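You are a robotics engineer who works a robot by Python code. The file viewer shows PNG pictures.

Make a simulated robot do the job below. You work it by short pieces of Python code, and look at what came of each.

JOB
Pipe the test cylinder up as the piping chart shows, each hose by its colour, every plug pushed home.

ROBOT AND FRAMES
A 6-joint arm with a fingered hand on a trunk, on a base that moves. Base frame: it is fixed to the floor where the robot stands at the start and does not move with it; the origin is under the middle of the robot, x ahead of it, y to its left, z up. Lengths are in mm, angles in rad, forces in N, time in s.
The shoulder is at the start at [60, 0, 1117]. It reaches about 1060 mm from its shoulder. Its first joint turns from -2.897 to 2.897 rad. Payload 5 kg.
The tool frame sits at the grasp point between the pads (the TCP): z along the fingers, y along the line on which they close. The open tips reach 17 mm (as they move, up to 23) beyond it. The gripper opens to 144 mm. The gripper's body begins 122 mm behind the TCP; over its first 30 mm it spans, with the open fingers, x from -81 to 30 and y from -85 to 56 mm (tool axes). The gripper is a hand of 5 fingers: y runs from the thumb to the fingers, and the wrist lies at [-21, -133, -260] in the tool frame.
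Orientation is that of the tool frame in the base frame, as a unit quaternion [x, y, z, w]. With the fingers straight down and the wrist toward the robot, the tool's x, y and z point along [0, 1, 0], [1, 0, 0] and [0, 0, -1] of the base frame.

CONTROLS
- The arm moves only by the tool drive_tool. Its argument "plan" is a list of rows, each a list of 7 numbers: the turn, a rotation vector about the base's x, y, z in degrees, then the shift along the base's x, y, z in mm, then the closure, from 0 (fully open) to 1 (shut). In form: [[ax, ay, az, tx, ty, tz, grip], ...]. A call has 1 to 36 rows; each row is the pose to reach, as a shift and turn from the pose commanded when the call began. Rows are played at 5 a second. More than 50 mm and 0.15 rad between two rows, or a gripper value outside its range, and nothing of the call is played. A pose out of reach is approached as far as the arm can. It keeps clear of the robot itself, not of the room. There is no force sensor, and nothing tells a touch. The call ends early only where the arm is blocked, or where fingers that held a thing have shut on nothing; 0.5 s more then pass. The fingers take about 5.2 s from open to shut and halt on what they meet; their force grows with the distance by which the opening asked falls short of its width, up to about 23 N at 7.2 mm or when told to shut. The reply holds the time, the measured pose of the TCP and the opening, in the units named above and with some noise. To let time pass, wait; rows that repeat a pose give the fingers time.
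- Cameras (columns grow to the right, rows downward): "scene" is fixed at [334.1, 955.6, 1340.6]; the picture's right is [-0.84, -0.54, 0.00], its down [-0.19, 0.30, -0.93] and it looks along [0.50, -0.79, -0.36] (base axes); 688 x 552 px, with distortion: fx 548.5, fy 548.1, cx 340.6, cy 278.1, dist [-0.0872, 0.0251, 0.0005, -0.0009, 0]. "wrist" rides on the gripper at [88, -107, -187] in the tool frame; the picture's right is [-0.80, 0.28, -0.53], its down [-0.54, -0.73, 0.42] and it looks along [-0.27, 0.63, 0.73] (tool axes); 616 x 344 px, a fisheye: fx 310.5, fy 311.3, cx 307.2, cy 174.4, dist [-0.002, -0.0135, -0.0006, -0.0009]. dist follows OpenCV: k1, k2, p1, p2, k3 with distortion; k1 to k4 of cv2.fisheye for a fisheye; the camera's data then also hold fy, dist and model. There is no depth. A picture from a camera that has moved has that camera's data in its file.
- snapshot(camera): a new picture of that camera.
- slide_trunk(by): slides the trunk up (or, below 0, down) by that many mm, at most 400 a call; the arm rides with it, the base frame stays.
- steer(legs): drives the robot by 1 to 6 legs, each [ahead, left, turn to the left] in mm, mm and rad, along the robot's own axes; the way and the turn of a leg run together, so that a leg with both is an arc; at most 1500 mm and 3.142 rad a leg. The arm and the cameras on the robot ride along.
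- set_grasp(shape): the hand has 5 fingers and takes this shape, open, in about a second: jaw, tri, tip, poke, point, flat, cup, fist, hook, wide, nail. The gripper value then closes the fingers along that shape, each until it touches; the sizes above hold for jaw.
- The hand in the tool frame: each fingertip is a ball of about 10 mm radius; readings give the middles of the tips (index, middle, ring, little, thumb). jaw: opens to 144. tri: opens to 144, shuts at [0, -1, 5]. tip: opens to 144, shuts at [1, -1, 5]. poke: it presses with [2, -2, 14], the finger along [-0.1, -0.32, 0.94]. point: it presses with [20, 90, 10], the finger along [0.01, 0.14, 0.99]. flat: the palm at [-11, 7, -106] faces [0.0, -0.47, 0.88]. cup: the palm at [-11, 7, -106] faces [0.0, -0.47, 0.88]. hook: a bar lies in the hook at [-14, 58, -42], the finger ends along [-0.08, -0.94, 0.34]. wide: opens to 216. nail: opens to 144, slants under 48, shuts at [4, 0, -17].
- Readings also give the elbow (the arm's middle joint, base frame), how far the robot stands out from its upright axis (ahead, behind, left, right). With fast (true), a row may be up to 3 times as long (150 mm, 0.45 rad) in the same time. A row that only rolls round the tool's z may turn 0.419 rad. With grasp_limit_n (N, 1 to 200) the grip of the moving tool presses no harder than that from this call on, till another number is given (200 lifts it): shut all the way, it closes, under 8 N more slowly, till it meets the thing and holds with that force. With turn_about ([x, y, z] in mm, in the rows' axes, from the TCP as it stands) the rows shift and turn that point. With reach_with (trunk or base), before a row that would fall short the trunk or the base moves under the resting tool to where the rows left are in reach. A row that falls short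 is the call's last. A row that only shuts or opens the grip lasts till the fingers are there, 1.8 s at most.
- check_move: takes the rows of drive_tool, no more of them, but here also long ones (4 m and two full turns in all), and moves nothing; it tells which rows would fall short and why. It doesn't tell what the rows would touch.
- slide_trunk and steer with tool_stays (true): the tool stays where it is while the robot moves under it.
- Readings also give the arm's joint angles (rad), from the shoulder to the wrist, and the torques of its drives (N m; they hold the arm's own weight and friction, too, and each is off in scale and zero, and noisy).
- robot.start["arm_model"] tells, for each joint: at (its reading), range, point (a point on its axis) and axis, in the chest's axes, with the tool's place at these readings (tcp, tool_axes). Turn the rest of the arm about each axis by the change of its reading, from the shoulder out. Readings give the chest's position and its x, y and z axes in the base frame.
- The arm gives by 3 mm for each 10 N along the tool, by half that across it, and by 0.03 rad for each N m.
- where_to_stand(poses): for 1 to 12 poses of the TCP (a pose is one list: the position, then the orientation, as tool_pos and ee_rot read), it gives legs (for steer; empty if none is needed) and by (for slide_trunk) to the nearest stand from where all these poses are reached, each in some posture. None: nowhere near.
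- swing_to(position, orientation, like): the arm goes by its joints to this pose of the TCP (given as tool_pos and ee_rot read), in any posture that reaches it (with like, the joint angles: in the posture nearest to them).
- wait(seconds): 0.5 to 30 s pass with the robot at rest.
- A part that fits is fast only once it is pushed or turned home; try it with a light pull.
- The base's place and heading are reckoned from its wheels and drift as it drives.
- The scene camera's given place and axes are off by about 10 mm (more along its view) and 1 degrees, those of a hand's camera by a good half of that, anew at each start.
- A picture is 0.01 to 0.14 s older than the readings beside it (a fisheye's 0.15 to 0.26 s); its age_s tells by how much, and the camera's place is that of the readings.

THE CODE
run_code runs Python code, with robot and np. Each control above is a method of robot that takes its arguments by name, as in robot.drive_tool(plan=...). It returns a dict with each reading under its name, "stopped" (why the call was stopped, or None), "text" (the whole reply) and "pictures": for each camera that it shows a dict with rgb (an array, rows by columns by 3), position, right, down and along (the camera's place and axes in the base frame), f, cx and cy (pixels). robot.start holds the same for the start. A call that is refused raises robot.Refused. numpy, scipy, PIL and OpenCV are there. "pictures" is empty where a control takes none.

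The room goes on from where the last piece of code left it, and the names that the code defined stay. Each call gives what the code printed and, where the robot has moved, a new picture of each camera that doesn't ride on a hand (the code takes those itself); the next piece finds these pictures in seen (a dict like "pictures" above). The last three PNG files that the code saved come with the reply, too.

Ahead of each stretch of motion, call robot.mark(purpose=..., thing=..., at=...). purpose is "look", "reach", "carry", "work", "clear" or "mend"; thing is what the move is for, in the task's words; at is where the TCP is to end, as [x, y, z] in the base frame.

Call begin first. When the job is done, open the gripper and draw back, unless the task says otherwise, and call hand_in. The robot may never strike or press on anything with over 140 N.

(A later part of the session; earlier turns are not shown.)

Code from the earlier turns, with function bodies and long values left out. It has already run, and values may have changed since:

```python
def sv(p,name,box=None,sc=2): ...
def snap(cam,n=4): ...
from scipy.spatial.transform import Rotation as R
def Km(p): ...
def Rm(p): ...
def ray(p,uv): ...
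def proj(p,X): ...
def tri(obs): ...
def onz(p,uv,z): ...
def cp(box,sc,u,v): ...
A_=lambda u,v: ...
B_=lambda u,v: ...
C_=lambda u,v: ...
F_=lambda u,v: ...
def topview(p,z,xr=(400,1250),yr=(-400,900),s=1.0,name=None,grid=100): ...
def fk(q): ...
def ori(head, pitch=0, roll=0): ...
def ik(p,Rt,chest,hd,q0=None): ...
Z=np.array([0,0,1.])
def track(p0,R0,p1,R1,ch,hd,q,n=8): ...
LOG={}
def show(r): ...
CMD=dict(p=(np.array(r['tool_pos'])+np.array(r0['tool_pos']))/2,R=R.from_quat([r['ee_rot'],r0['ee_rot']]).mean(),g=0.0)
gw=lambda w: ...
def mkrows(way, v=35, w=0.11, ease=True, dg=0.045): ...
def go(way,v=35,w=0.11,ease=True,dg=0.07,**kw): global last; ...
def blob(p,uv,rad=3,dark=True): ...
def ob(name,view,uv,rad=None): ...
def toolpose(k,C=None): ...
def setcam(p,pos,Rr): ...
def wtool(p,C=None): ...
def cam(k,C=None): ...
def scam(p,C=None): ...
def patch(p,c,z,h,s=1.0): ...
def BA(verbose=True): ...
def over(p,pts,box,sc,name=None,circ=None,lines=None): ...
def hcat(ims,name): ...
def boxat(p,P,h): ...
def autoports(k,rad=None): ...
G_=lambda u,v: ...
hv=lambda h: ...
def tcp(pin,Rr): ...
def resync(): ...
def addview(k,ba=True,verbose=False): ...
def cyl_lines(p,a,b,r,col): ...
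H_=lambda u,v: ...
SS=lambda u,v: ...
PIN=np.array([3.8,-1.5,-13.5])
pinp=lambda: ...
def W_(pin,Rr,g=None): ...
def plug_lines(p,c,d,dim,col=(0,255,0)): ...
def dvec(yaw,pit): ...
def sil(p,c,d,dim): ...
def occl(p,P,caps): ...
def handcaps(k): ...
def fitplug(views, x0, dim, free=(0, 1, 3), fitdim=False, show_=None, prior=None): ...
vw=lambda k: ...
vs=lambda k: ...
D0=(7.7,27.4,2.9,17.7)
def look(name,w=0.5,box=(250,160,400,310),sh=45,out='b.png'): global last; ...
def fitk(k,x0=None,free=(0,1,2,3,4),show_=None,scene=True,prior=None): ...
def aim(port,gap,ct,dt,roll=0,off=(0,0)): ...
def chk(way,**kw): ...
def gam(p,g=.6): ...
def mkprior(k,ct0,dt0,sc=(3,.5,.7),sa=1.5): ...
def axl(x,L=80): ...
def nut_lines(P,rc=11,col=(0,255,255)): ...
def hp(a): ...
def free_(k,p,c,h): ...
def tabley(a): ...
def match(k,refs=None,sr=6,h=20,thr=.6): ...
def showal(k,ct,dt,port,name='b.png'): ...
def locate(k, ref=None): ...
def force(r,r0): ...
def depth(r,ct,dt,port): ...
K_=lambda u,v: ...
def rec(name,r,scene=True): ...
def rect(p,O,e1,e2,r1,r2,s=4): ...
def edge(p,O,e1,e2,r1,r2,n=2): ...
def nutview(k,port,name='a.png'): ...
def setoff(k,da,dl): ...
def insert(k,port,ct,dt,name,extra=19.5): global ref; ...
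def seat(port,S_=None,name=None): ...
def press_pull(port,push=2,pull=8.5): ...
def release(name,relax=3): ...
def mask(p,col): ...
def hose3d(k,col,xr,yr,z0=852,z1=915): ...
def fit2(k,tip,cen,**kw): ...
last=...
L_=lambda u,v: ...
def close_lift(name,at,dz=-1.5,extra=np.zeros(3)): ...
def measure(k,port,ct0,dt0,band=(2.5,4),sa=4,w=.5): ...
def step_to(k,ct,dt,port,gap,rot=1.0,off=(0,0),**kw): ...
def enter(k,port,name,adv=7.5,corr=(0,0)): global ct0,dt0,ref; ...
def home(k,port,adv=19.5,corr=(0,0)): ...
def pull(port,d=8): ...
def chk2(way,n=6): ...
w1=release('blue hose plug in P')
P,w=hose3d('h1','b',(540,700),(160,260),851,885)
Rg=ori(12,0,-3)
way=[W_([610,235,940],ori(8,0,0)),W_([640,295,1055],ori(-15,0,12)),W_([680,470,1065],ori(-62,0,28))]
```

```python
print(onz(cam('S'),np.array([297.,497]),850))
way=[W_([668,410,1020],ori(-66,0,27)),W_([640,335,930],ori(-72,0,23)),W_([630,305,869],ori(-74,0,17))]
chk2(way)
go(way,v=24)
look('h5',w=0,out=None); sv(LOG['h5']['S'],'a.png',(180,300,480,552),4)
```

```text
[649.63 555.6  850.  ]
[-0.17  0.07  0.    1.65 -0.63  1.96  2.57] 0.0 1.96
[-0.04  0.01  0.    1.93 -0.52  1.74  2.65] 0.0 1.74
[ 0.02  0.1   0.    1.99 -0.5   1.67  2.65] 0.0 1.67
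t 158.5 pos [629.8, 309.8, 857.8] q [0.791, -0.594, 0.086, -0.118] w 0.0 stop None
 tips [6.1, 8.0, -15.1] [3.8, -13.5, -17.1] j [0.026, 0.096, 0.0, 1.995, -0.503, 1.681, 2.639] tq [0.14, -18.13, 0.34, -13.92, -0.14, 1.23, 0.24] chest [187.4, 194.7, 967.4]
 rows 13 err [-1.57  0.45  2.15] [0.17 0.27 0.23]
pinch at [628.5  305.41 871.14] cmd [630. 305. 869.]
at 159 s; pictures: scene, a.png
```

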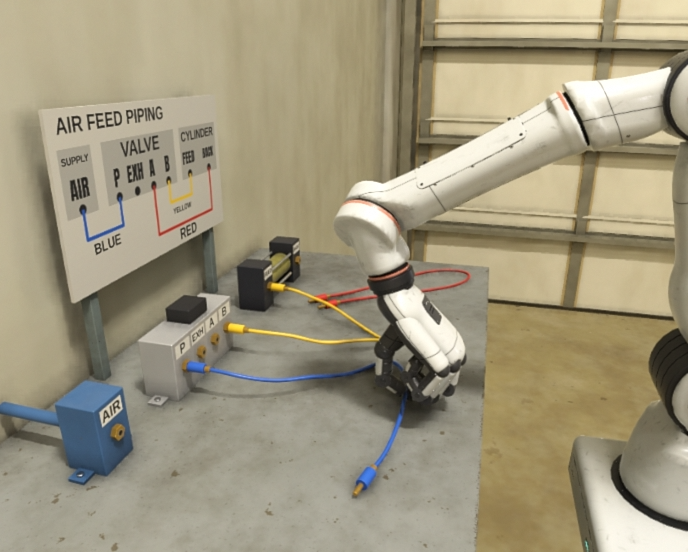

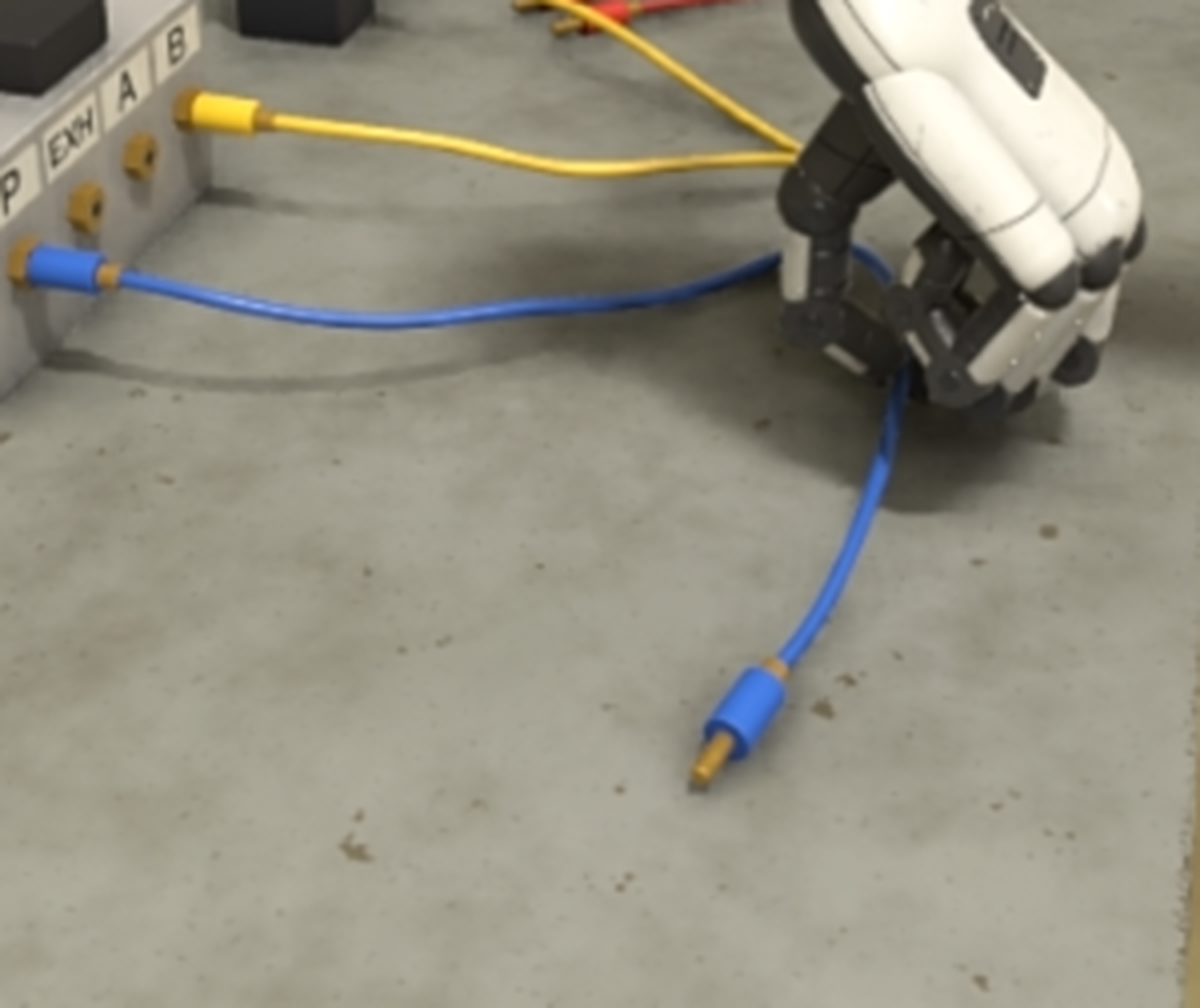

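```python
robot.mark(purpose='clear',thing='blue hose',at=[630,305,885])
go([(CMD['p']-4*Z,None,gw(25))],dg=1); go([(None,None,None)])
go([(CMD['p']+CMD['R'].apply([0,0,-25]),None,None)],v=14)
Sn=snap('scene',8); sv(Sn,'a.png',(180,300,480,552),4)
```

```text
t 159.2 pos [631.1, 308.5, 854.6] q [0.791, -0.594, 0.087, -0.118] w 16.9 stop None
 tips [2.9, 21.4, -16.8] [3.5, -21.8, -17.6] j [0.024, 0.103, 0.0, 1.997, -0.497, 1.669, 2.646] tq [0.91, -17.58, 0.91, -13.51, -0.08, 1.31, 0.04] chest [187.4, 194.7, 967.4]
 rows 1 err [-0.27 -0.85  2.95] [0.1  0.18 0.21]
t 159.6 pos [631.1, 308.4, 854.6] q [0.791, -0.594, 0.086, -0.119] w 25.9 stop None
 tips [4.5, 22.7, -15.8] [2.9, -24.2, -18.3] j [0.024, 0.101, 0.0, 1.997, -0.497, 1.669, 2.644] tq [0.17, -17.96, 1.0, -13.53, -0.11, 1.2, 0.12] chest [187.4, 194.7, 967.4]
 rows 1 err [-0.27 -0.95  2.95] [0.26 0.2  0.24]
t 160.5 pos [623.9, 307.6, 876.0] q [0.791, -0.594, 0.086, -0.119] w 26.2 stop None
 tips [4.5, 22.7, -15.8] [2.9, -24.2, -18.3] j [0.026, 0.058, 0.0, 1.993, -0.525, 1.733, 2.616] tq [-0.08, -16.28, 0.85, -13.68, -0.09, 1.28, 0.1] chest [187.3, 194.7, 967.4]
 rows 2 err [-0.44  0.27  0.44] [0.26 0.2  0.24]
at 161 s; pictures: scene, a.png
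```

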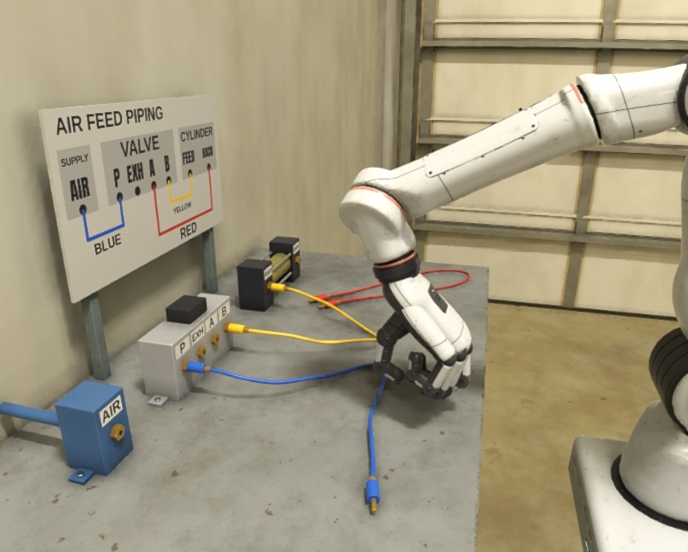

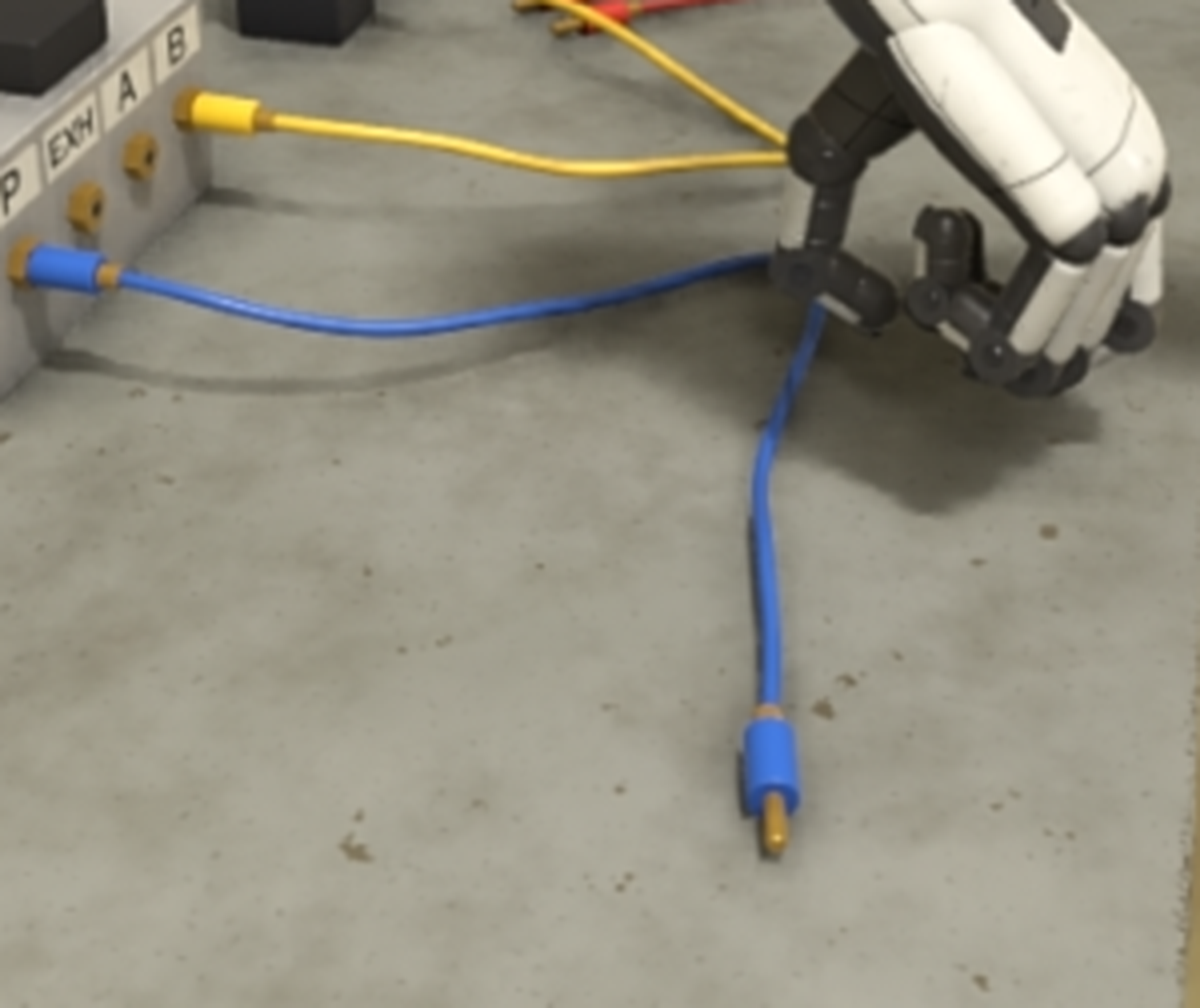

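```python
import inspect
S=snap('scene',8); sv(S,'a.png',None,2)
Wp=snap('wrist',4); sv(Wp,'b.png',None,2)
print(PIN,CMD)
```

```text
[  3.8  -1.5 -13.5] {'p': array([624.34, 307.33, 875.56]), 'R': Rotation.from_matrix(array([[ 0.28, -0.92,  0.28],
                            [-0.96, -0.26,  0.08],
                            [ 0.  , -0.29, -0.96]])), 'g': 0.8263888888888888}
at 161 s; pictures: a.png, b.png
```

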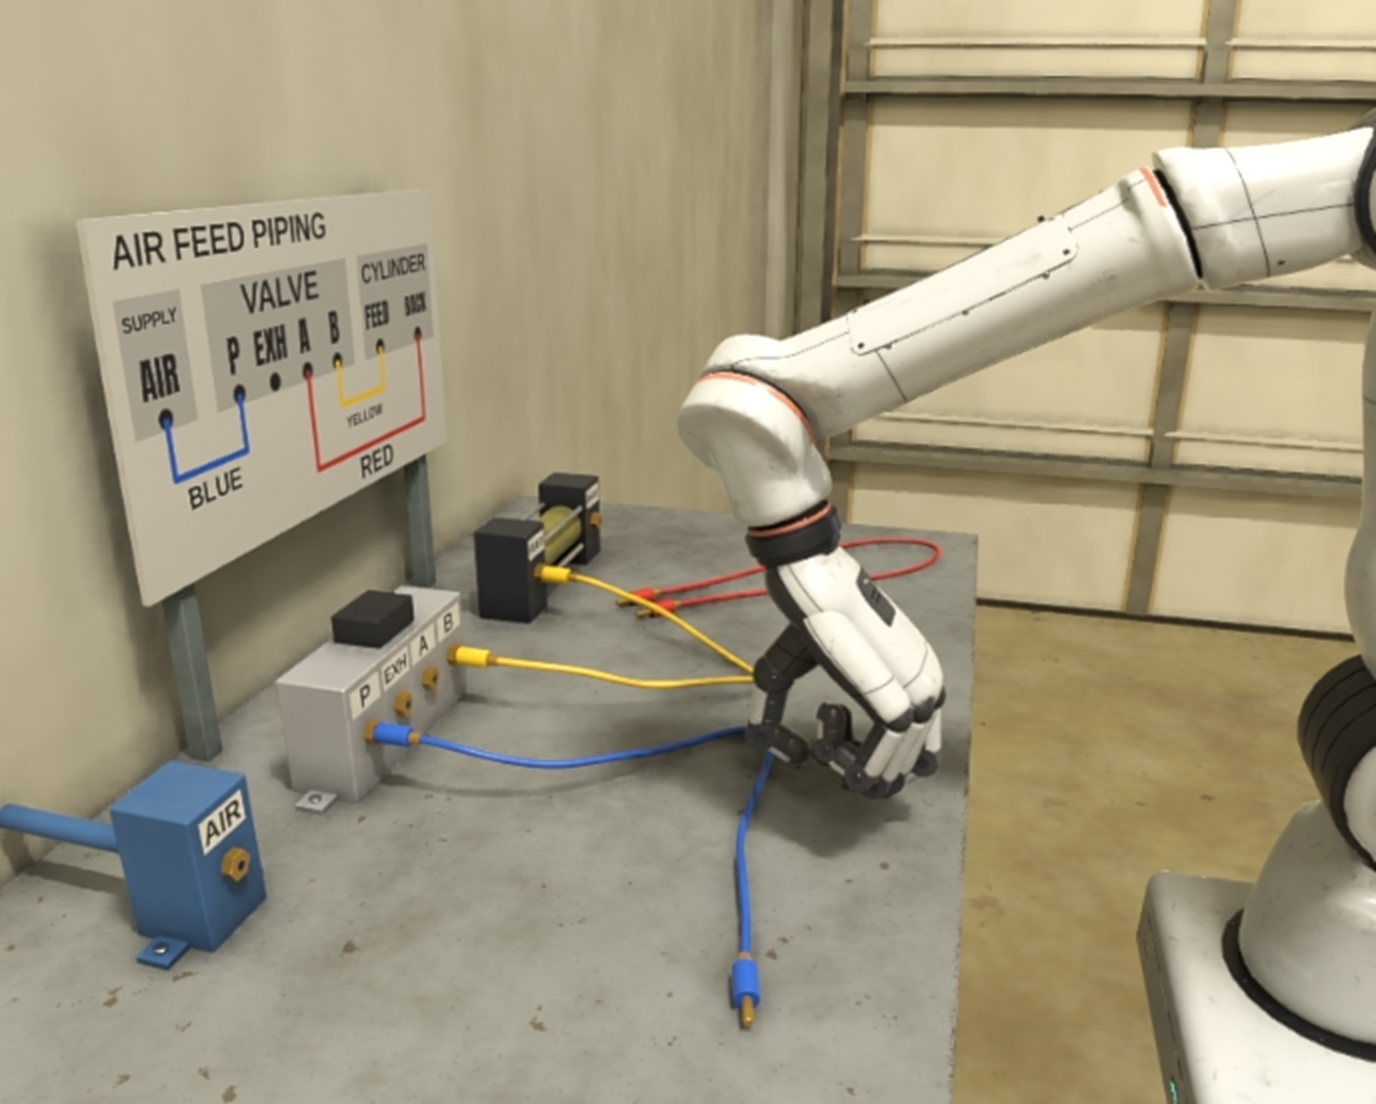

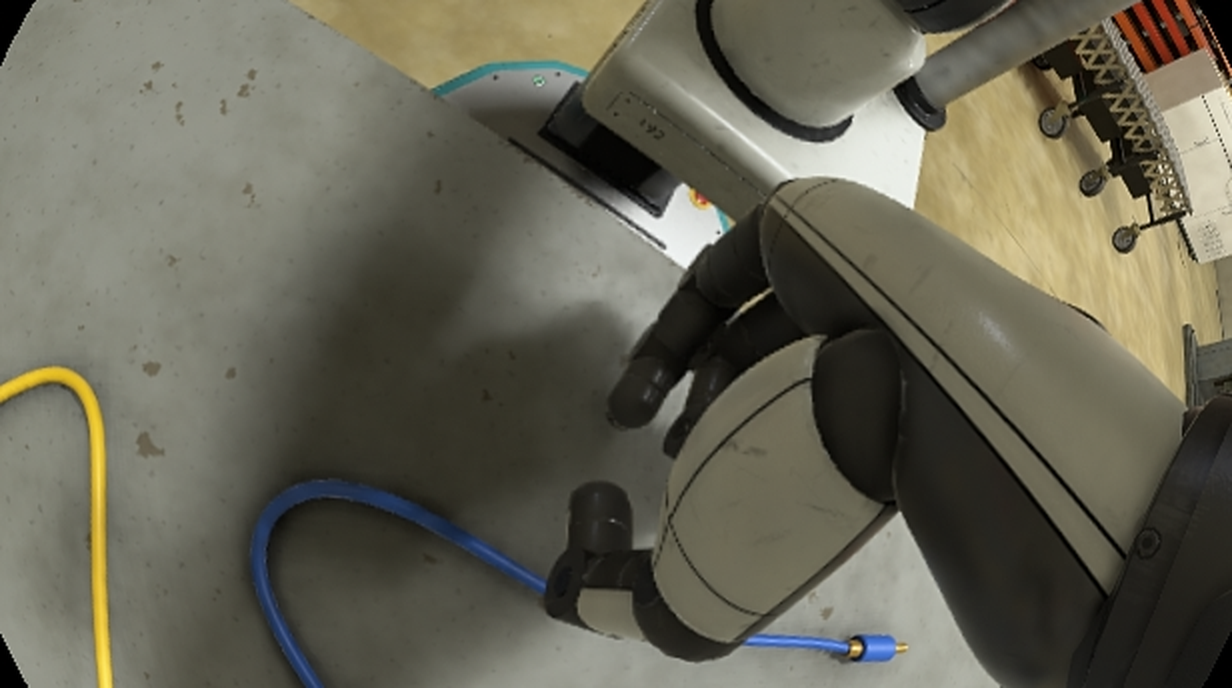

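```python
c=scam(S); a=onz(c,(373.5,511),858.4); b=onz(c,(372.5,491),858.4); d=a-b; print(a,b)
xb=fitplug([(c,[],1.)],[*b,np.degrees(np.arctan2(d[1],d[0])),0],D0,free=(0,1,3),show_='a.png')
h=xb[3]; Rg=ori(h-3,10,-3); pin=xb[:3]-3*hv(h); pin[2]=857
p0=pinp(); print(p0)
way=[W_(p0+[0,20,45],ori(-55,0,10)),W_([(p0[0]+pin[0])/2+10,(p0[1]+pin[1])/2,950],ori(25,5,0)),W_(pin+[0,0,42],Rg,gw(25)),W_(pin,Rg)]
chk2(way+[(*aim('AIR',10,np.array([6.5,-2.5,-13]),np.array([.986,-.05,.16]),35),None)])
rows,_=mkrows(way,35,.11,True,.07); print(len(rows))
```

```text
[555.96 533.68 858.4 ] [573.08 505.67 858.4 ]
fit [573.11 505.76 858.4  122.23   0.     7.7   27.4    2.9   17.7 ] n [46] rms 0.21
[622.97 302.99 888.91]
[-0.07  0.11  0.    1.84 -0.78  2.03  2.26] 0.0 1.78
[-0.51 -0.1   0.    2.09 -1.14  1.68  1.67] 0.0 1.68
[-0.28 -0.34 -0.    2.47  0.19  0.36 -0.19] 0.0 0.36
[-0.28 -0.26  0.    2.52  0.41  0.22 -0.35] 0.0 0.22
[-0.27  0.64  0.    1.16 -0.51  1.5   1.58] 0.0 0.31
37
at 161 s; pictures: a.png
```

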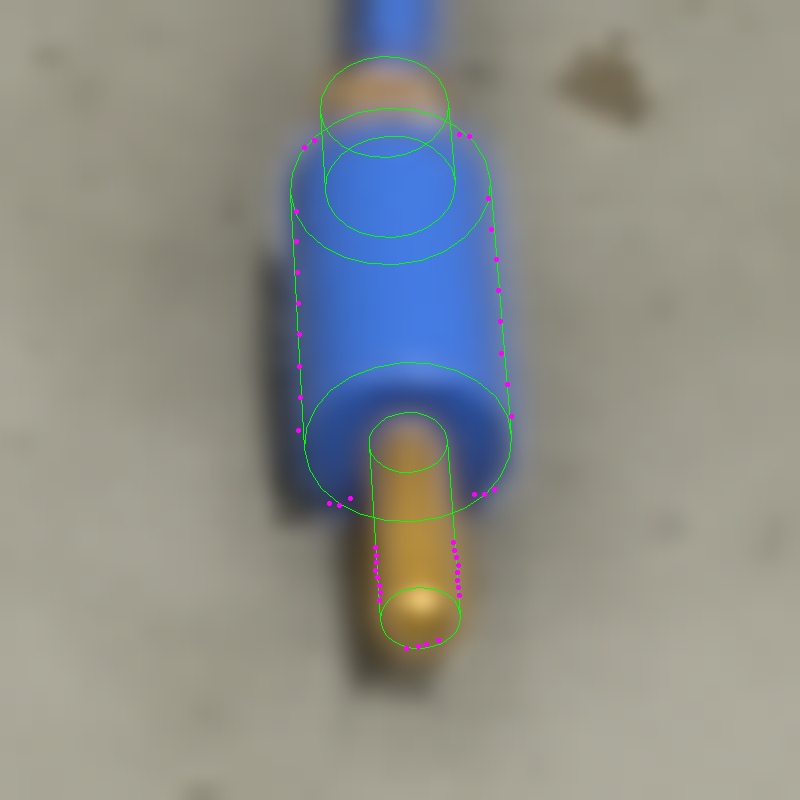

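```python
Rg=ori(h-4,10,-2)
way=[W_(p0+[0,20,45],ori(-55,0,10)),W_([(p0[0]+pin[0])/2+10,(p0[1]+pin[1])/2,950],ori(25,5,0)),W_(pin+[0,0,42],Rg,gw(25)),W_(pin,Rg)]
rows,_=mkrows(way,40,.125,True,.07); print(len(rows)); print(robot.check_move(plan=rows)['text'])
q0=np.array([-0.28,-0.26,0,2.52,0.41,0.22,-0.35]); ch=np.array(last['chest position'])
for dz in (-60,-30,0,30,60):
    for pt in (5,10,15):
        pp,Rr,_=W_(pin,ori(h-4,pt,-2)); print(dz,pt,ik(pp,Rr,ch+[0,0,dz],.3187,q0))
```

```text
33
would fall short: row 29, 30, 31, 32, 33 (row 29: joint 6 at its end (1 is at the shoulder); short by 5.0 mm and 3.019 rad; another posture of the arm reaches the last pose; with reach_with the robot looks for a place from which the rows are in reach)
fingertips at the last pose, as now bent (base frame): [[596.0, 515.0, 861.0], [582.0, 478.0, 907.0], [589.0, 455.0, 915.0], [595.0, 439.0, 921.0], [555.0, 491.0, 861.0]]
-60 5 (array([-0.35, -0.36, -0.  ,  2.42, -0.23,  0.47,  0.18]), np.float64(0.00018953009502034552))
-60 10 (array([-0.28, -0.36,  0.  ,  2.43,  0.08,  0.44, -0.1 ]), np.float64(0.00010051948155937888))
-60 15 (array([-0.21, -0.36, -0.  ,  2.44,  0.38,  0.46, -0.39]), np.float64(1.944716313973593e-05))
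-30 5 (array([-0.35, -0.31, -0.  ,  2.46, -0.24,  0.36,  0.24]), np.float64(0.0002488653026221971))
-30 10 (array([-0.28, -0.32, -0.  ,  2.48,  0.16,  0.34, -0.13]), np.float64(0.00010304334881210992))
-30 15 (array([-0.21, -0.31,  0.  ,  2.49,  0.54,  0.37, -0.51]), np.float64(5.980815699675589e-05))
0 5 (array([-0.35, -0.26, -0.  ,  2.5 , -0.27,  0.26,  0.33]), np.float64(0.0003756129014633917))
0 10 (array([-0.28, -0.26, -0.  ,  2.51,  0.29,  0.23, -0.21]), np.float64(7.753655489869528e-05))
0 15 (array([-0.21, -0.25,  0.  ,  2.52,  0.78,  0.28, -0.72]), np.float64(0.00018845169478009903))
30 5 (array([-0.35, -0.19,  0.  ,  2.53, -0.39,  0.15,  0.51]), np.float64(0.0007755463744267978))
30 10 (array([-0.28, -0.19,  0.  ,  2.54,  0.62,  0.13, -0.49]), np.float64(0.00018717754079136328))
30 15 (array([-0.21, -0.18,  0.  ,  2.55,  1.19,  0.22, -1.11]), np.float64(0.0004846948076602558))
60 5 (array([-0.35, -0.12,  0.  ,  2.55,  1.99, -0.06, -1.77]), np.float64(0.003697300132406329))
60 10 (array([-0.28, -0.11, -0.  ,  2.57,  1.7 ,  0.08, -1.55]), np.float64(0.002152684328020225))
60 15 (array([-0.21, -0.09, -0.  ,  2.57,  1.73,  0.22, -1.65]), np.float64(0.000854290533663228))
at 161 s; pictures: scene
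```

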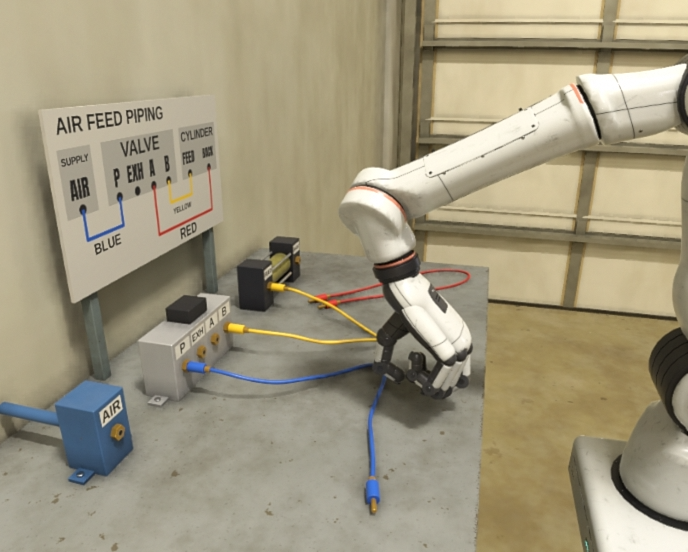

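```python
print([j['range'] for j in robot.start['arm_model']['joints']] if 'joints' in robot.start['arm_model'] else robot.start['arm_model'])
Rg=ori(h-3,10,-3)
way=[W_(p0+[0,20,45],ori(-55,0,10)),W_([(p0[0]+pin[0])/2+10,(p0[1]+pin[1])/2,955],ori(25,5,0)),W_(pin+[0,0,97],Rg,gw(25))]
rows,_=mkrows(way,40,.115,True,.07); t=robot.check_move(plan=rows)['text']; print(len(rows),t)
assert 'fall short' not in t or 'no row' in t.lower()
robot.mark(purpose='reach',thing='free plug of the blue hose',at=[float(v) for v in tcp(pin,Rg).round()])
go(way,v=40,w=.115)
look('bb1')
```

```text
{'at': [0.39008, -0.25901, 0.0, 1.93522, 0.02635, 1.02782, -0.78819], 'range': [[-2.86234, 2.86234], [-1.46608, 2.05949], [0.0, 0.0], [0.03491, 2.56563], [-2.86234, 2.86234], [-2.86234, 2.86234], [-3.00197, 3.00197]], 'point': [[59.6, -0.1, -171.4], [59.5, -0.2, 0.3], [34.4, 10.1, 102.8], [10.6, 19.8, 352.2], [135.2, -31.4, 377.4], [391.8, -136.9, 348.1], [433.9, -136.9, 292.2]], 'axis': [[0.0004, 0.0002, -1.0], [0.3803, 0.9249, 0.0003], [0.0, 0.0, 0.0], [0.3803, 0.9249, 0.0003], [0.9198, -0.3781, -0.105], [0.7914, 0.6106, -0.0296], [0.6021, 0.0001, -0.7984]], 'slides': [False, False, False, False, False, False, False], 'tcp': [525.2, -115.6, 87.9], 'tool_axes': [[0.0, 1.0, 0.0001], [1.0, 0.0, 0.0004], [0.0004, 0.0001, -1.0]]}
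35 would fall short: row 32, 33, 34, 35 (row 32: joint 6 at its end (1 is at the shoulder); short by 3.0 mm and 2.95 rad; another posture of the arm reaches the last pose; with reach_with the robot looks for a place from which the rows are in reach)
fingertips at the last pose, as now bent (base frame): [[596.0, 515.0, 959.0], [582.0, 478.0, 1004.0], [589.0, 455.0, 1012.0], [595.0, 438.0, 1018.0], [555.0, 491.0, 958.0]]
Traceback (most recent call last):
  File "code83", line 5, in <module>
    assert 'fall short' not in t or 'no row' in t.lower()
           ^^^^^^^^^^^^^^^^^^^^^^^^^^^^^^^^^^^^^^^^^^^^^^
AssertionError
at 161 s; pictures: scene
```

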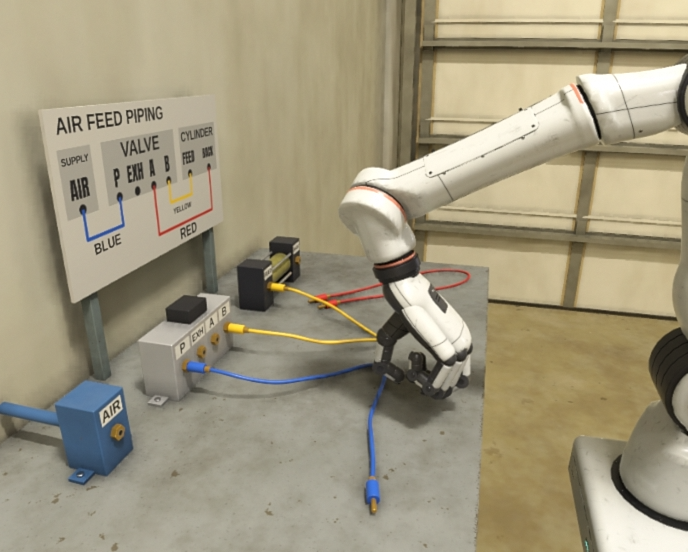

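```python
def jpath(rows,dz=0):
    q=np.array(last['joint angles']); ch=np.array(last['chest position'])+[0,0,dz]; Q=[]
    for rw in rows:
        q,e=ik(CMD['p']+rw[3:6],R.from_rotvec(np.radians(rw[:3]))*CMD['R'],ch,.3187,q); Q.append([*q,e])
    return np.array(Q)
print(last['joint angles']); print(jpath(rows)); print(np.array(rows)[-8:])
```

```text
[0.026, 0.058, 0.0, 1.993, -0.525, 1.733, 2.616]
[[ 0.01  0.07 -0.    1.96 -0.57  1.8   2.56  0.  ]
 [-0.01  0.08 -0.    1.93 -0.63  1.86  2.48  0.  ]
 [-0.03  0.08  0.    1.89 -0.68  1.93  2.41  0.  ]
 [-0.05  0.09  0.    1.87 -0.73  1.99  2.33  0.  ]
 [-0.08  0.11  0.    1.84 -0.78  2.03  2.26  0.  ]
 [-0.11  0.1   0.    1.85 -0.81  2.03  2.21  0.  ]
 [-0.14  0.09  0.    1.85 -0.85  2.03  2.17  0.  ]
 [-0.17  0.08  0.    1.86 -0.88  2.02  2.12  0.  ]
 [-0.2   0.07  0.    1.87 -0.91  2.01  2.08  0.  ]
 [-0.24  0.06 -0.    1.88 -0.95  2.    2.03  0.  ]
 [-0.27  0.05 -0.    1.9  -0.98  1.98  1.98  0.  ]
 [-0.31  0.03 -0.    1.92 -1.01  1.95  1.93  0.  ]
 [-0.34  0.01 -0.    1.94 -1.04  1.92  1.89  0.  ]
 [-0.38 -0.01 -0.    1.96 -1.07  1.88  1.84  0.  ]
 [-0.41 -0.03 -0.    1.99 -1.09  1.84  1.79  0.  ]
 [-0.45 -0.06 -0.    2.02 -1.11  1.79  1.75  0.  ]
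 [-0.48 -0.08 -0.    2.05 -1.13  1.74  1.7   0.  ]
 [-0.51 -0.11 -0.    2.08 -1.14  1.68  1.66  0.  ]
 [-0.53 -0.15 -0.    2.13 -1.14  1.59  1.62  0.  ]
 [-0.54 -0.2  -0.    2.17 -1.13  1.5   1.57  0.  ]
 [-0.54 -0.24 -0.    2.21 -1.11  1.41  1.52  0.  ]
 [-0.54 -0.28 -0.    2.25 -1.09  1.32  1.47  0.  ]
 [-0.54 -0.32 -0.    2.28 -1.06  1.23  1.41  0.  ]
 [-0.53 -0.35 -0.    2.31 -1.02  1.13  1.34  0.  ]
 [-0.51 -0.38 -0.    2.33 -0.98  1.04  1.27  0.  ]
 [-0.49 -0.4  -0.    2.35 -0.92  0.95  1.18  0.  ]
 [-0.47 -0.42 -0.    2.37 -0.86  0.87  1.09  0.  ]
 [-0.44 -0.43 -0.    2.38 -0.78  0.79  0.98  0.  ]
 [-0.42 -0.44 -0.    2.39 -0.69  0.72  0.85  0.  ]
 [-0.39 -0.45 -0.    2.39 -0.59  0.67  0.72  0.  ]
 [-0.37 -0.45 -0.    2.39 -0.47  0.62  0.57  0.  ]
 [-0.34 -0.44 -0.    2.39 -0.35  0.58  0.4   0.  ]
 [-0.32 -0.44 -0.    2.39 -0.21  0.56  0.23  0.  ]
 [-0.3  -0.43 -0.    2.39 -0.08  0.54  0.05  0.  ]
 [-0.28 -0.41 -0.    2.38  0.05  0.54 -0.14  0.  ]]
[[ -23.91  -16.15  159.63  -35.91  161.28   65.32    0.83]
 [ -24.06  -17.95  164.31  -37.63  166.79   65.24    0.83]
 [ -24.18  -19.7   168.73  -39.29  172.05   65.15    0.83]
 [ -24.27  -21.42  172.92  -40.9   177.07   65.05    0.83]
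 [  24.32   23.1  -176.79  -42.46  181.91   64.94    0.83]
 [  23.3    23.71 -172.78  -43.99  186.6    64.83    0.83]
 [  22.32   24.26 -168.88  -45.5   191.19   64.71    0.83]
 [  21.38   24.76 -165.03  -47.01  195.76   64.58    0.83]]
at 161 s; pictures: none, as the robot has not moved
```

```python
_mk=mkrows
def mkrows(way,v=35,w=.11,ease=True,dg=.045):
    rows,e=_mk(way,v,w,ease,dg); pv=np.zeros(3)
    for r in rows:
        a=np.array(r[:3]); n=np.linalg.norm(a)
        if n>90 and a@pv<0: a=-a/n*(360-n); r[:3]=map(float,a)
        pv=a
    return rows,e
rows,_=mkrows(way,40,.115,True,.07); t=robot.check_move(plan=rows)['text']; print(len(rows),t)
way2=way[:2]+[W_(pin+[0,0,42],Rg,gw(25)),W_(pin,Rg)]
rows,_=mkrows(way2,40,.125,True,.07); t2=robot.check_move(plan=rows)['text']; print(len(rows),t2)
```

```text
35 every row is in reach
fingertips at the last pose, as now bent (base frame): [[596.0, 515.0, 959.0], [582.0, 478.0, 1004.0], [589.0, 455.0, 1012.0], [595.0, 438.0, 1018.0], [555.0, 491.0, 958.0]]
33 every row is in reach
fingertips at the last pose, as now bent (base frame): [[596.0, 515.0, 862.0], [582.0, 478.0, 907.0], [589.0, 455.0, 915.0], [595.0, 438.0, 921.0], [555.0, 491.0, 861.0]]
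at 161 s; pictures: scene
```

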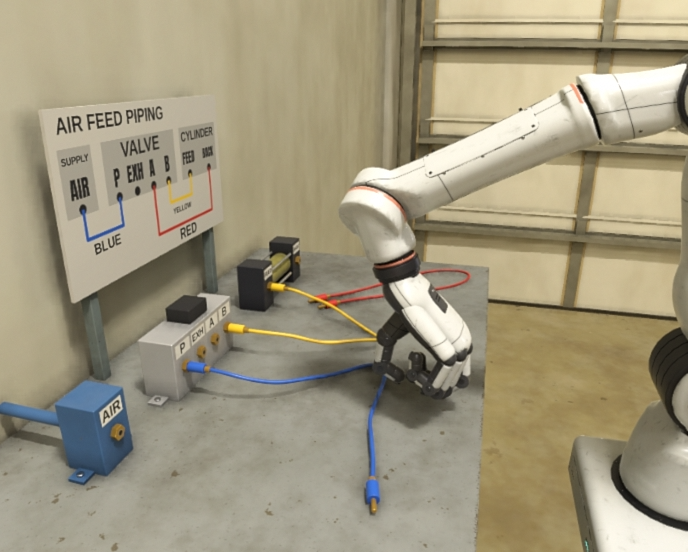

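```python
robot.mark(purpose='reach',thing='free plug of the blue hose',at=[float(v) for v in tcp(pin,Rg).round()])
way=[W_(p0+[0,20,35],ori(-55,0,10)),W_([(p0[0]+pin[0])/2+10,(p0[1]+pin[1])/2,945],ori(25,5,0)),W_(pin+[0,0,36],Rg,gw(25))]
go(way,v=40,w=.115)
look('bb1')
```

```text
t 168.1 pos [577.7, 502.4, 881.2] q [0.501, 0.861, 0.068, -0.062] w 26.2 stop None
 tips [4.5, 22.7, -15.8] [2.9, -24.2, -18.3] j [-0.272, -0.34, 0.0, 2.48, 0.213, 0.349, -0.208] tq [1.04, -9.38, 0.12, -17.86, 0.28, -1.86, 0.18] chest [186.9, 194.7, 967.4]
 rows 35 err [ 0.37 -0.69  2.06] [ 0.14 -0.09  0.11]
t 168.6 pos [577.6, 502.5, 881.3] q [0.502, 0.86, 0.068, -0.062] w 26.2 stop None
 tips [4.5, 22.7, -15.8] [2.9, -24.2, -18.3] j [-0.272, -0.342, 0.0, 2.48, 0.215, 0.347, -0.208] tq [-0.36, -10.78, 1.21, -17.23, 0.4, -1.93, 0.17] chest [186.9, 194.7, 967.4]
pinch at [574.97 502.59 895.16] cmd [574.71 503.22 893.  ]
at 169 s; pictures: scene, b.png
```

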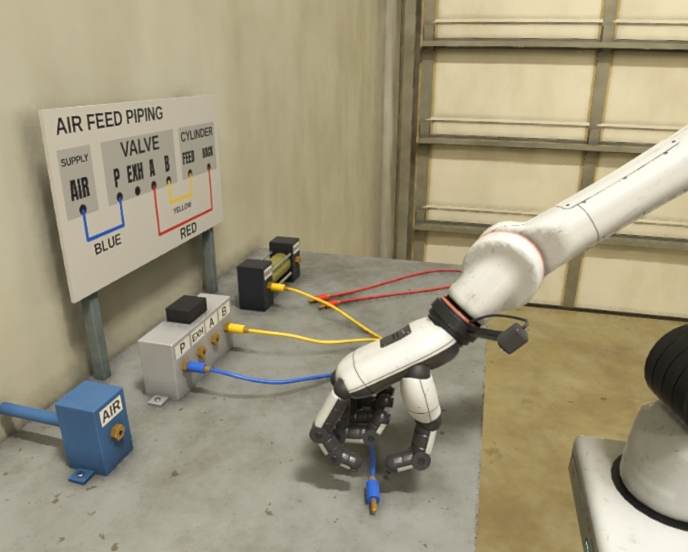

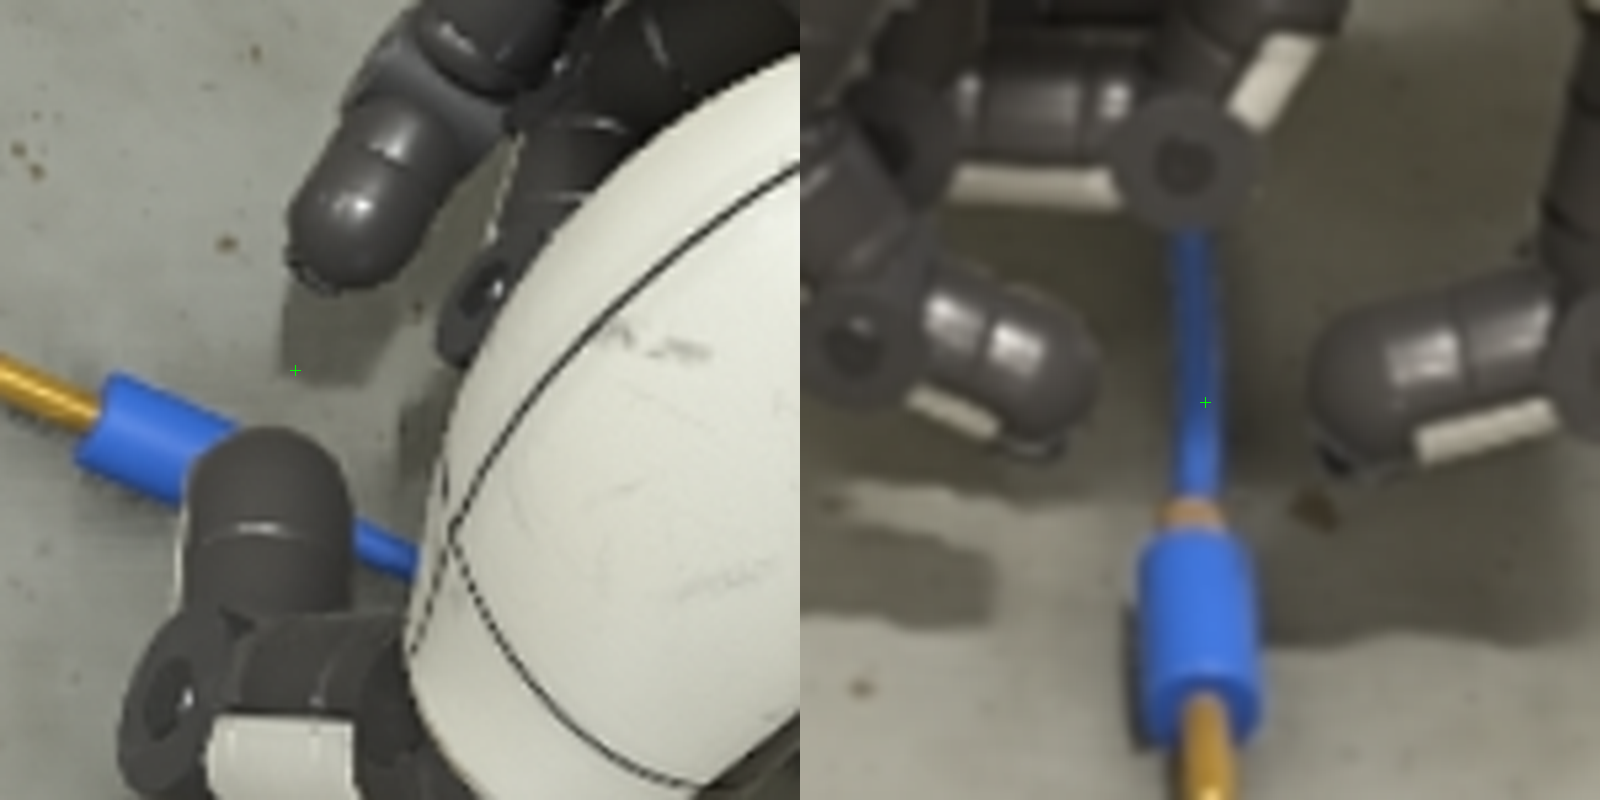

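```python
x=fitplug([vw('bb1'),vs('bb1')],xb[:5],D0,free=(0,1,2,3),show_='a.png')
xw=fitplug([vw('bb1')],xb[:5],D0,free=(0,1,3))
print((x[:3]-pin)@np.array([hv(h),hv(h+90),Z]).T,(xw[:3]-pin)@np.array([hv(h),hv(h+90),Z]).T)
```

```text
fit [572.84 506.47 859.5  122.31   0.     7.7   27.4    2.9   17.7 ] n [36, 46] rms 0.27
fit [573.65 506.54 858.4  122.48   0.     7.7   27.4    2.9   17.7 ] n [36] rms 0.23
[ 3.74 -0.15  2.5 ] [ 3.37 -0.88  1.4 ]
at 169 s; pictures: a.png
```

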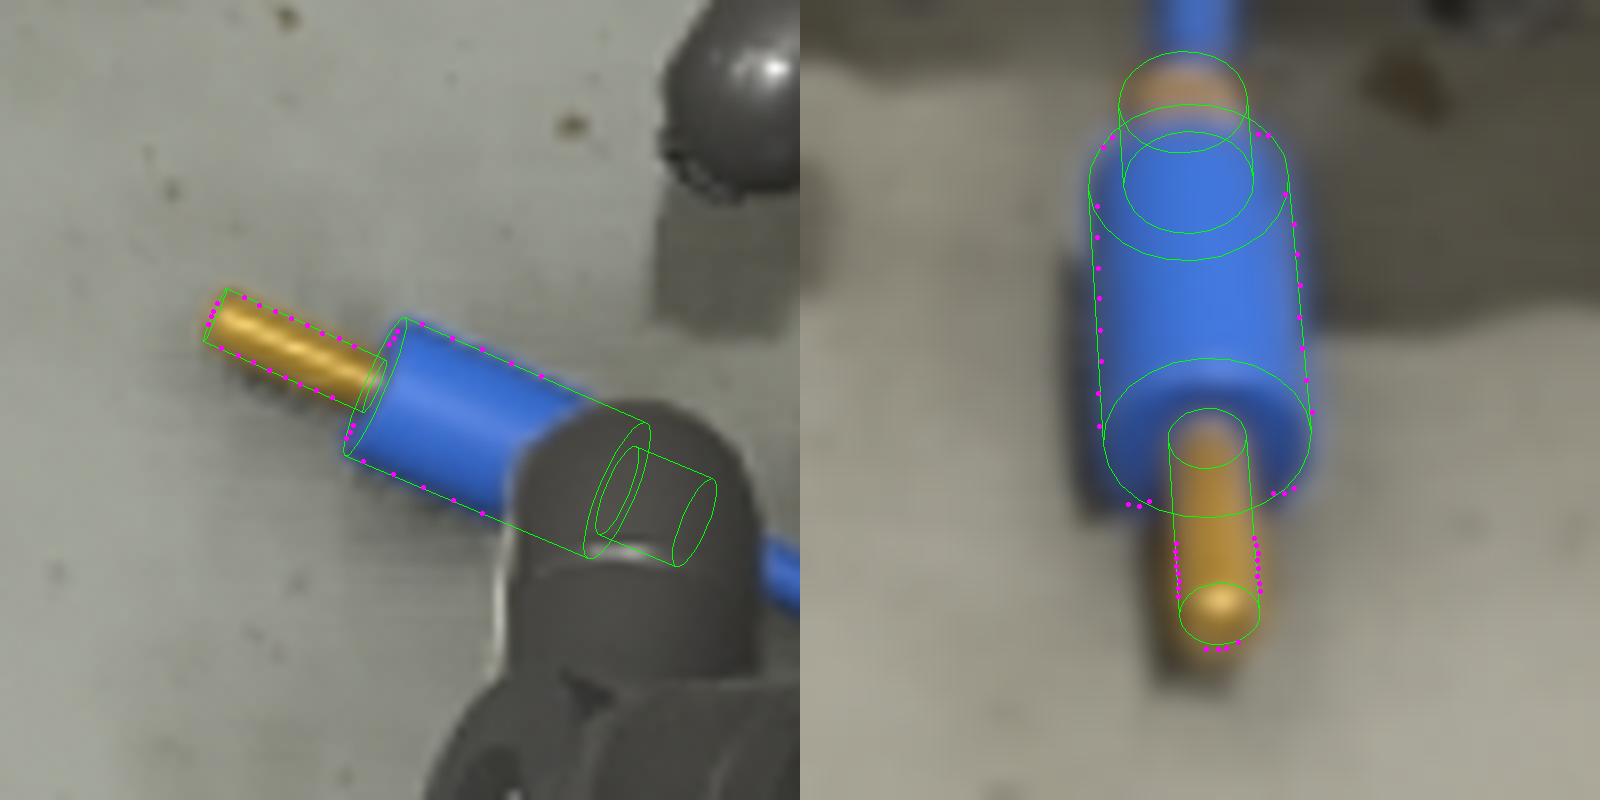

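```python
pin=x[:3]-2.8*hv(h)+[-.2,.5,0]; pin[2]=856.6
go([W_(pin,Rg)],v=9)
look('bb2')
_=fitk('bb2',x0=x[:5],free=(0,1,2,3))
```

```text
t 170.8 pos [576.7, 504.8, 844.3] q [0.502, 0.86, 0.067, -0.062] w 26.4 stop None
 tips [4.5, 22.7, -15.8] [2.9, -24.2, -18.3] j [-0.281, -0.267, 0.0, 2.524, 0.394, 0.22, -0.321] tq [-0.04, -10.85, 0.21, -15.67, 0.32, -1.61, 0.17] chest [186.9, 194.7, 967.4]
 rows 5 err [-0.06  0.33  1.56] [ 0.04 -0.02 -0.04]
t 171.3 pos [576.6, 504.4, 844.5] q [0.502, 0.86, 0.067, -0.062] w 25.7 stop None
 tips [4.5, 22.7, -15.8] [2.9, -24.2, -18.3] j [-0.281, -0.269, 0.0, 2.524, 0.396, 0.222, -0.325] tq [0.44, -9.64, 0.85, -15.46, 0.22, -1.56, 0.0] chest [186.9, 194.7, 967.4]
pinch at [573.98 504.5  858.36] cmd [574.13 504.6  856.6 ]
fit [572.8  505.97 858.14 122.36   0.     7.7   27.4    2.9   17.7 ] n [40, 46] rms 0.28
 in tool [  5.59  -1.83 -12.98] dir deg [-3.11  9.93] tip [36.47 -3.53 -7.56]
at 171 s; pictures: scene, b.png
```

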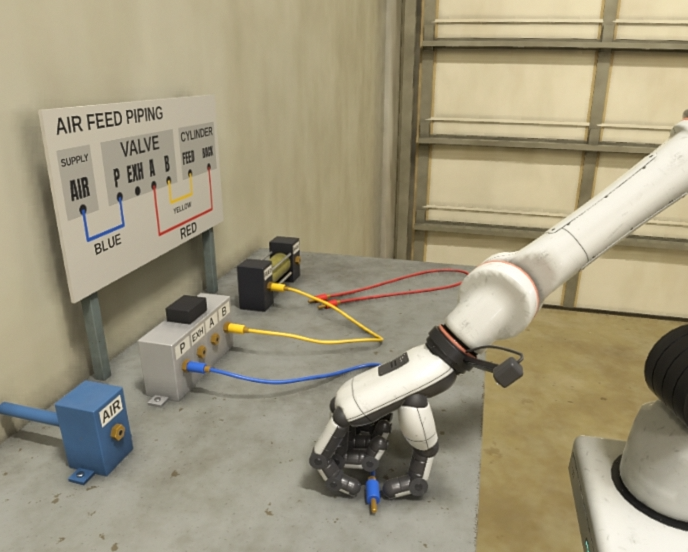

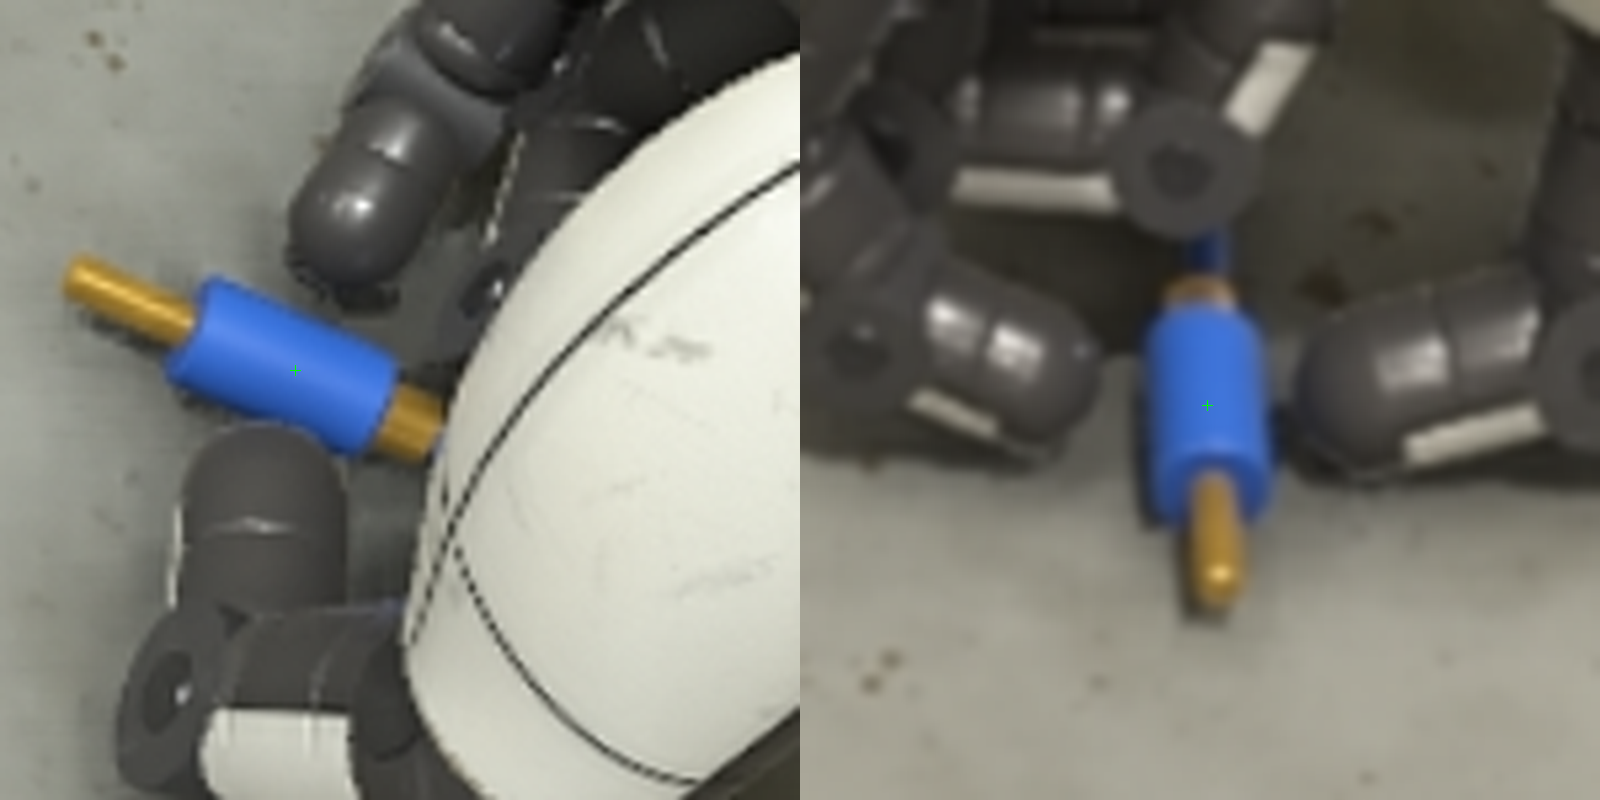

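```python
ct0=np.array([6.3,-2.3,-13]); dt0=np.array([.984,-.054,.17]); dt0/=np.linalg.norm(dt0)
close_lift('free plug of the blue hose, to port AIR',aim('AIR',3,ct0,dt0,35)[0],dz=-1.0,extra=-.7*hv(h))
look('bb3')
p,Rt=toolpose('bb3'); d=Rt.apply(dt0)
x,ct,dt=fitk('bb3',x0=[*(p+Rt.apply(ct0)),np.degrees(np.arctan2(d[1],d[0])),np.degrees(np.arcsin(d[2]))],show_='a.png')
```

```text
t 172.0 pos [577.5, 503.2, 844.0] q [0.502, 0.86, 0.067, -0.064] w 16.4 stop None
 tips [4.1, 16.6, -15.1] [4.0, -19.4, -18.3] j [-0.276, -0.267, 0.0, 2.525, 0.412, 0.222, -0.344] tq [0.42, -9.03, 0.45, -15.04, 0.14, -1.84, 0.0] chest [187.9, 194.3, 967.0]
 rows 1 err [ 0.37 -0.68  2.26] [ 0.16  0.18 -0.03]
t 172.7 pos [577.7, 503.2, 843.7] q [0.502, 0.86, 0.066, -0.063] w 11.5 stop None
 tips [3.3, 14.5, -16.3] [3.8, -17.5, -19.2] j [-0.276, -0.267, 0.0, 2.525, 0.414, 0.22, -0.344] tq [0.35, -10.47, 0.8, -15.04, 0.19, -1.83, 0.02] chest [188.0, 194.4, 966.9]
 rows 1 err [ 0.57 -0.68  1.96] [ 0.    0.14 -0.03]
t 173.6 pos [576.3, 504.7, 858.7] q [0.502, 0.86, 0.067, -0.061] w 8.6 stop None
 tips [4.6, 12.6, -15.6] [3.9, -17.5, -18.7] j [-0.279, -0.298, 0.0, 2.51, 0.305, 0.267, -0.255] tq [-0.21, -9.99, 0.48, -17.27, 0.36, -1.88, 0.09] chest [188.2, 194.5, 966.9]
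 rows 2 err [-0.83  0.82  0.96] [-0.01 -0.12 -0.05]
t 174.1 pos [576.4, 504.7, 858.6] q [0.502, 0.86, 0.067, -0.061] w 8.5 stop None
 tips [3.9, 13.0, -14.4] [3.9, -17.5, -18.7] j [-0.279, -0.297, 0.0, 2.508, 0.307, 0.267, -0.257] tq [0.1, -10.24, 1.18, -16.56, 0.34, -1.85, 0.03] chest [188.2, 194.5, 966.9]
pinch at [573.76 504.82 872.46] cmd [574.5  504.01 871.6 ]
fit [571.16 507.32 872.75 122.22  -0.43   7.7   27.4    2.9   17.7 ] n [38, 34] rms 0.31
 in tool [  7.26  -2.54 -13.24] dir deg [-3.04 10.27] tip [38.11 -4.2  -7.64]
at 174 s; pictures: scene, b.png, a.png
```

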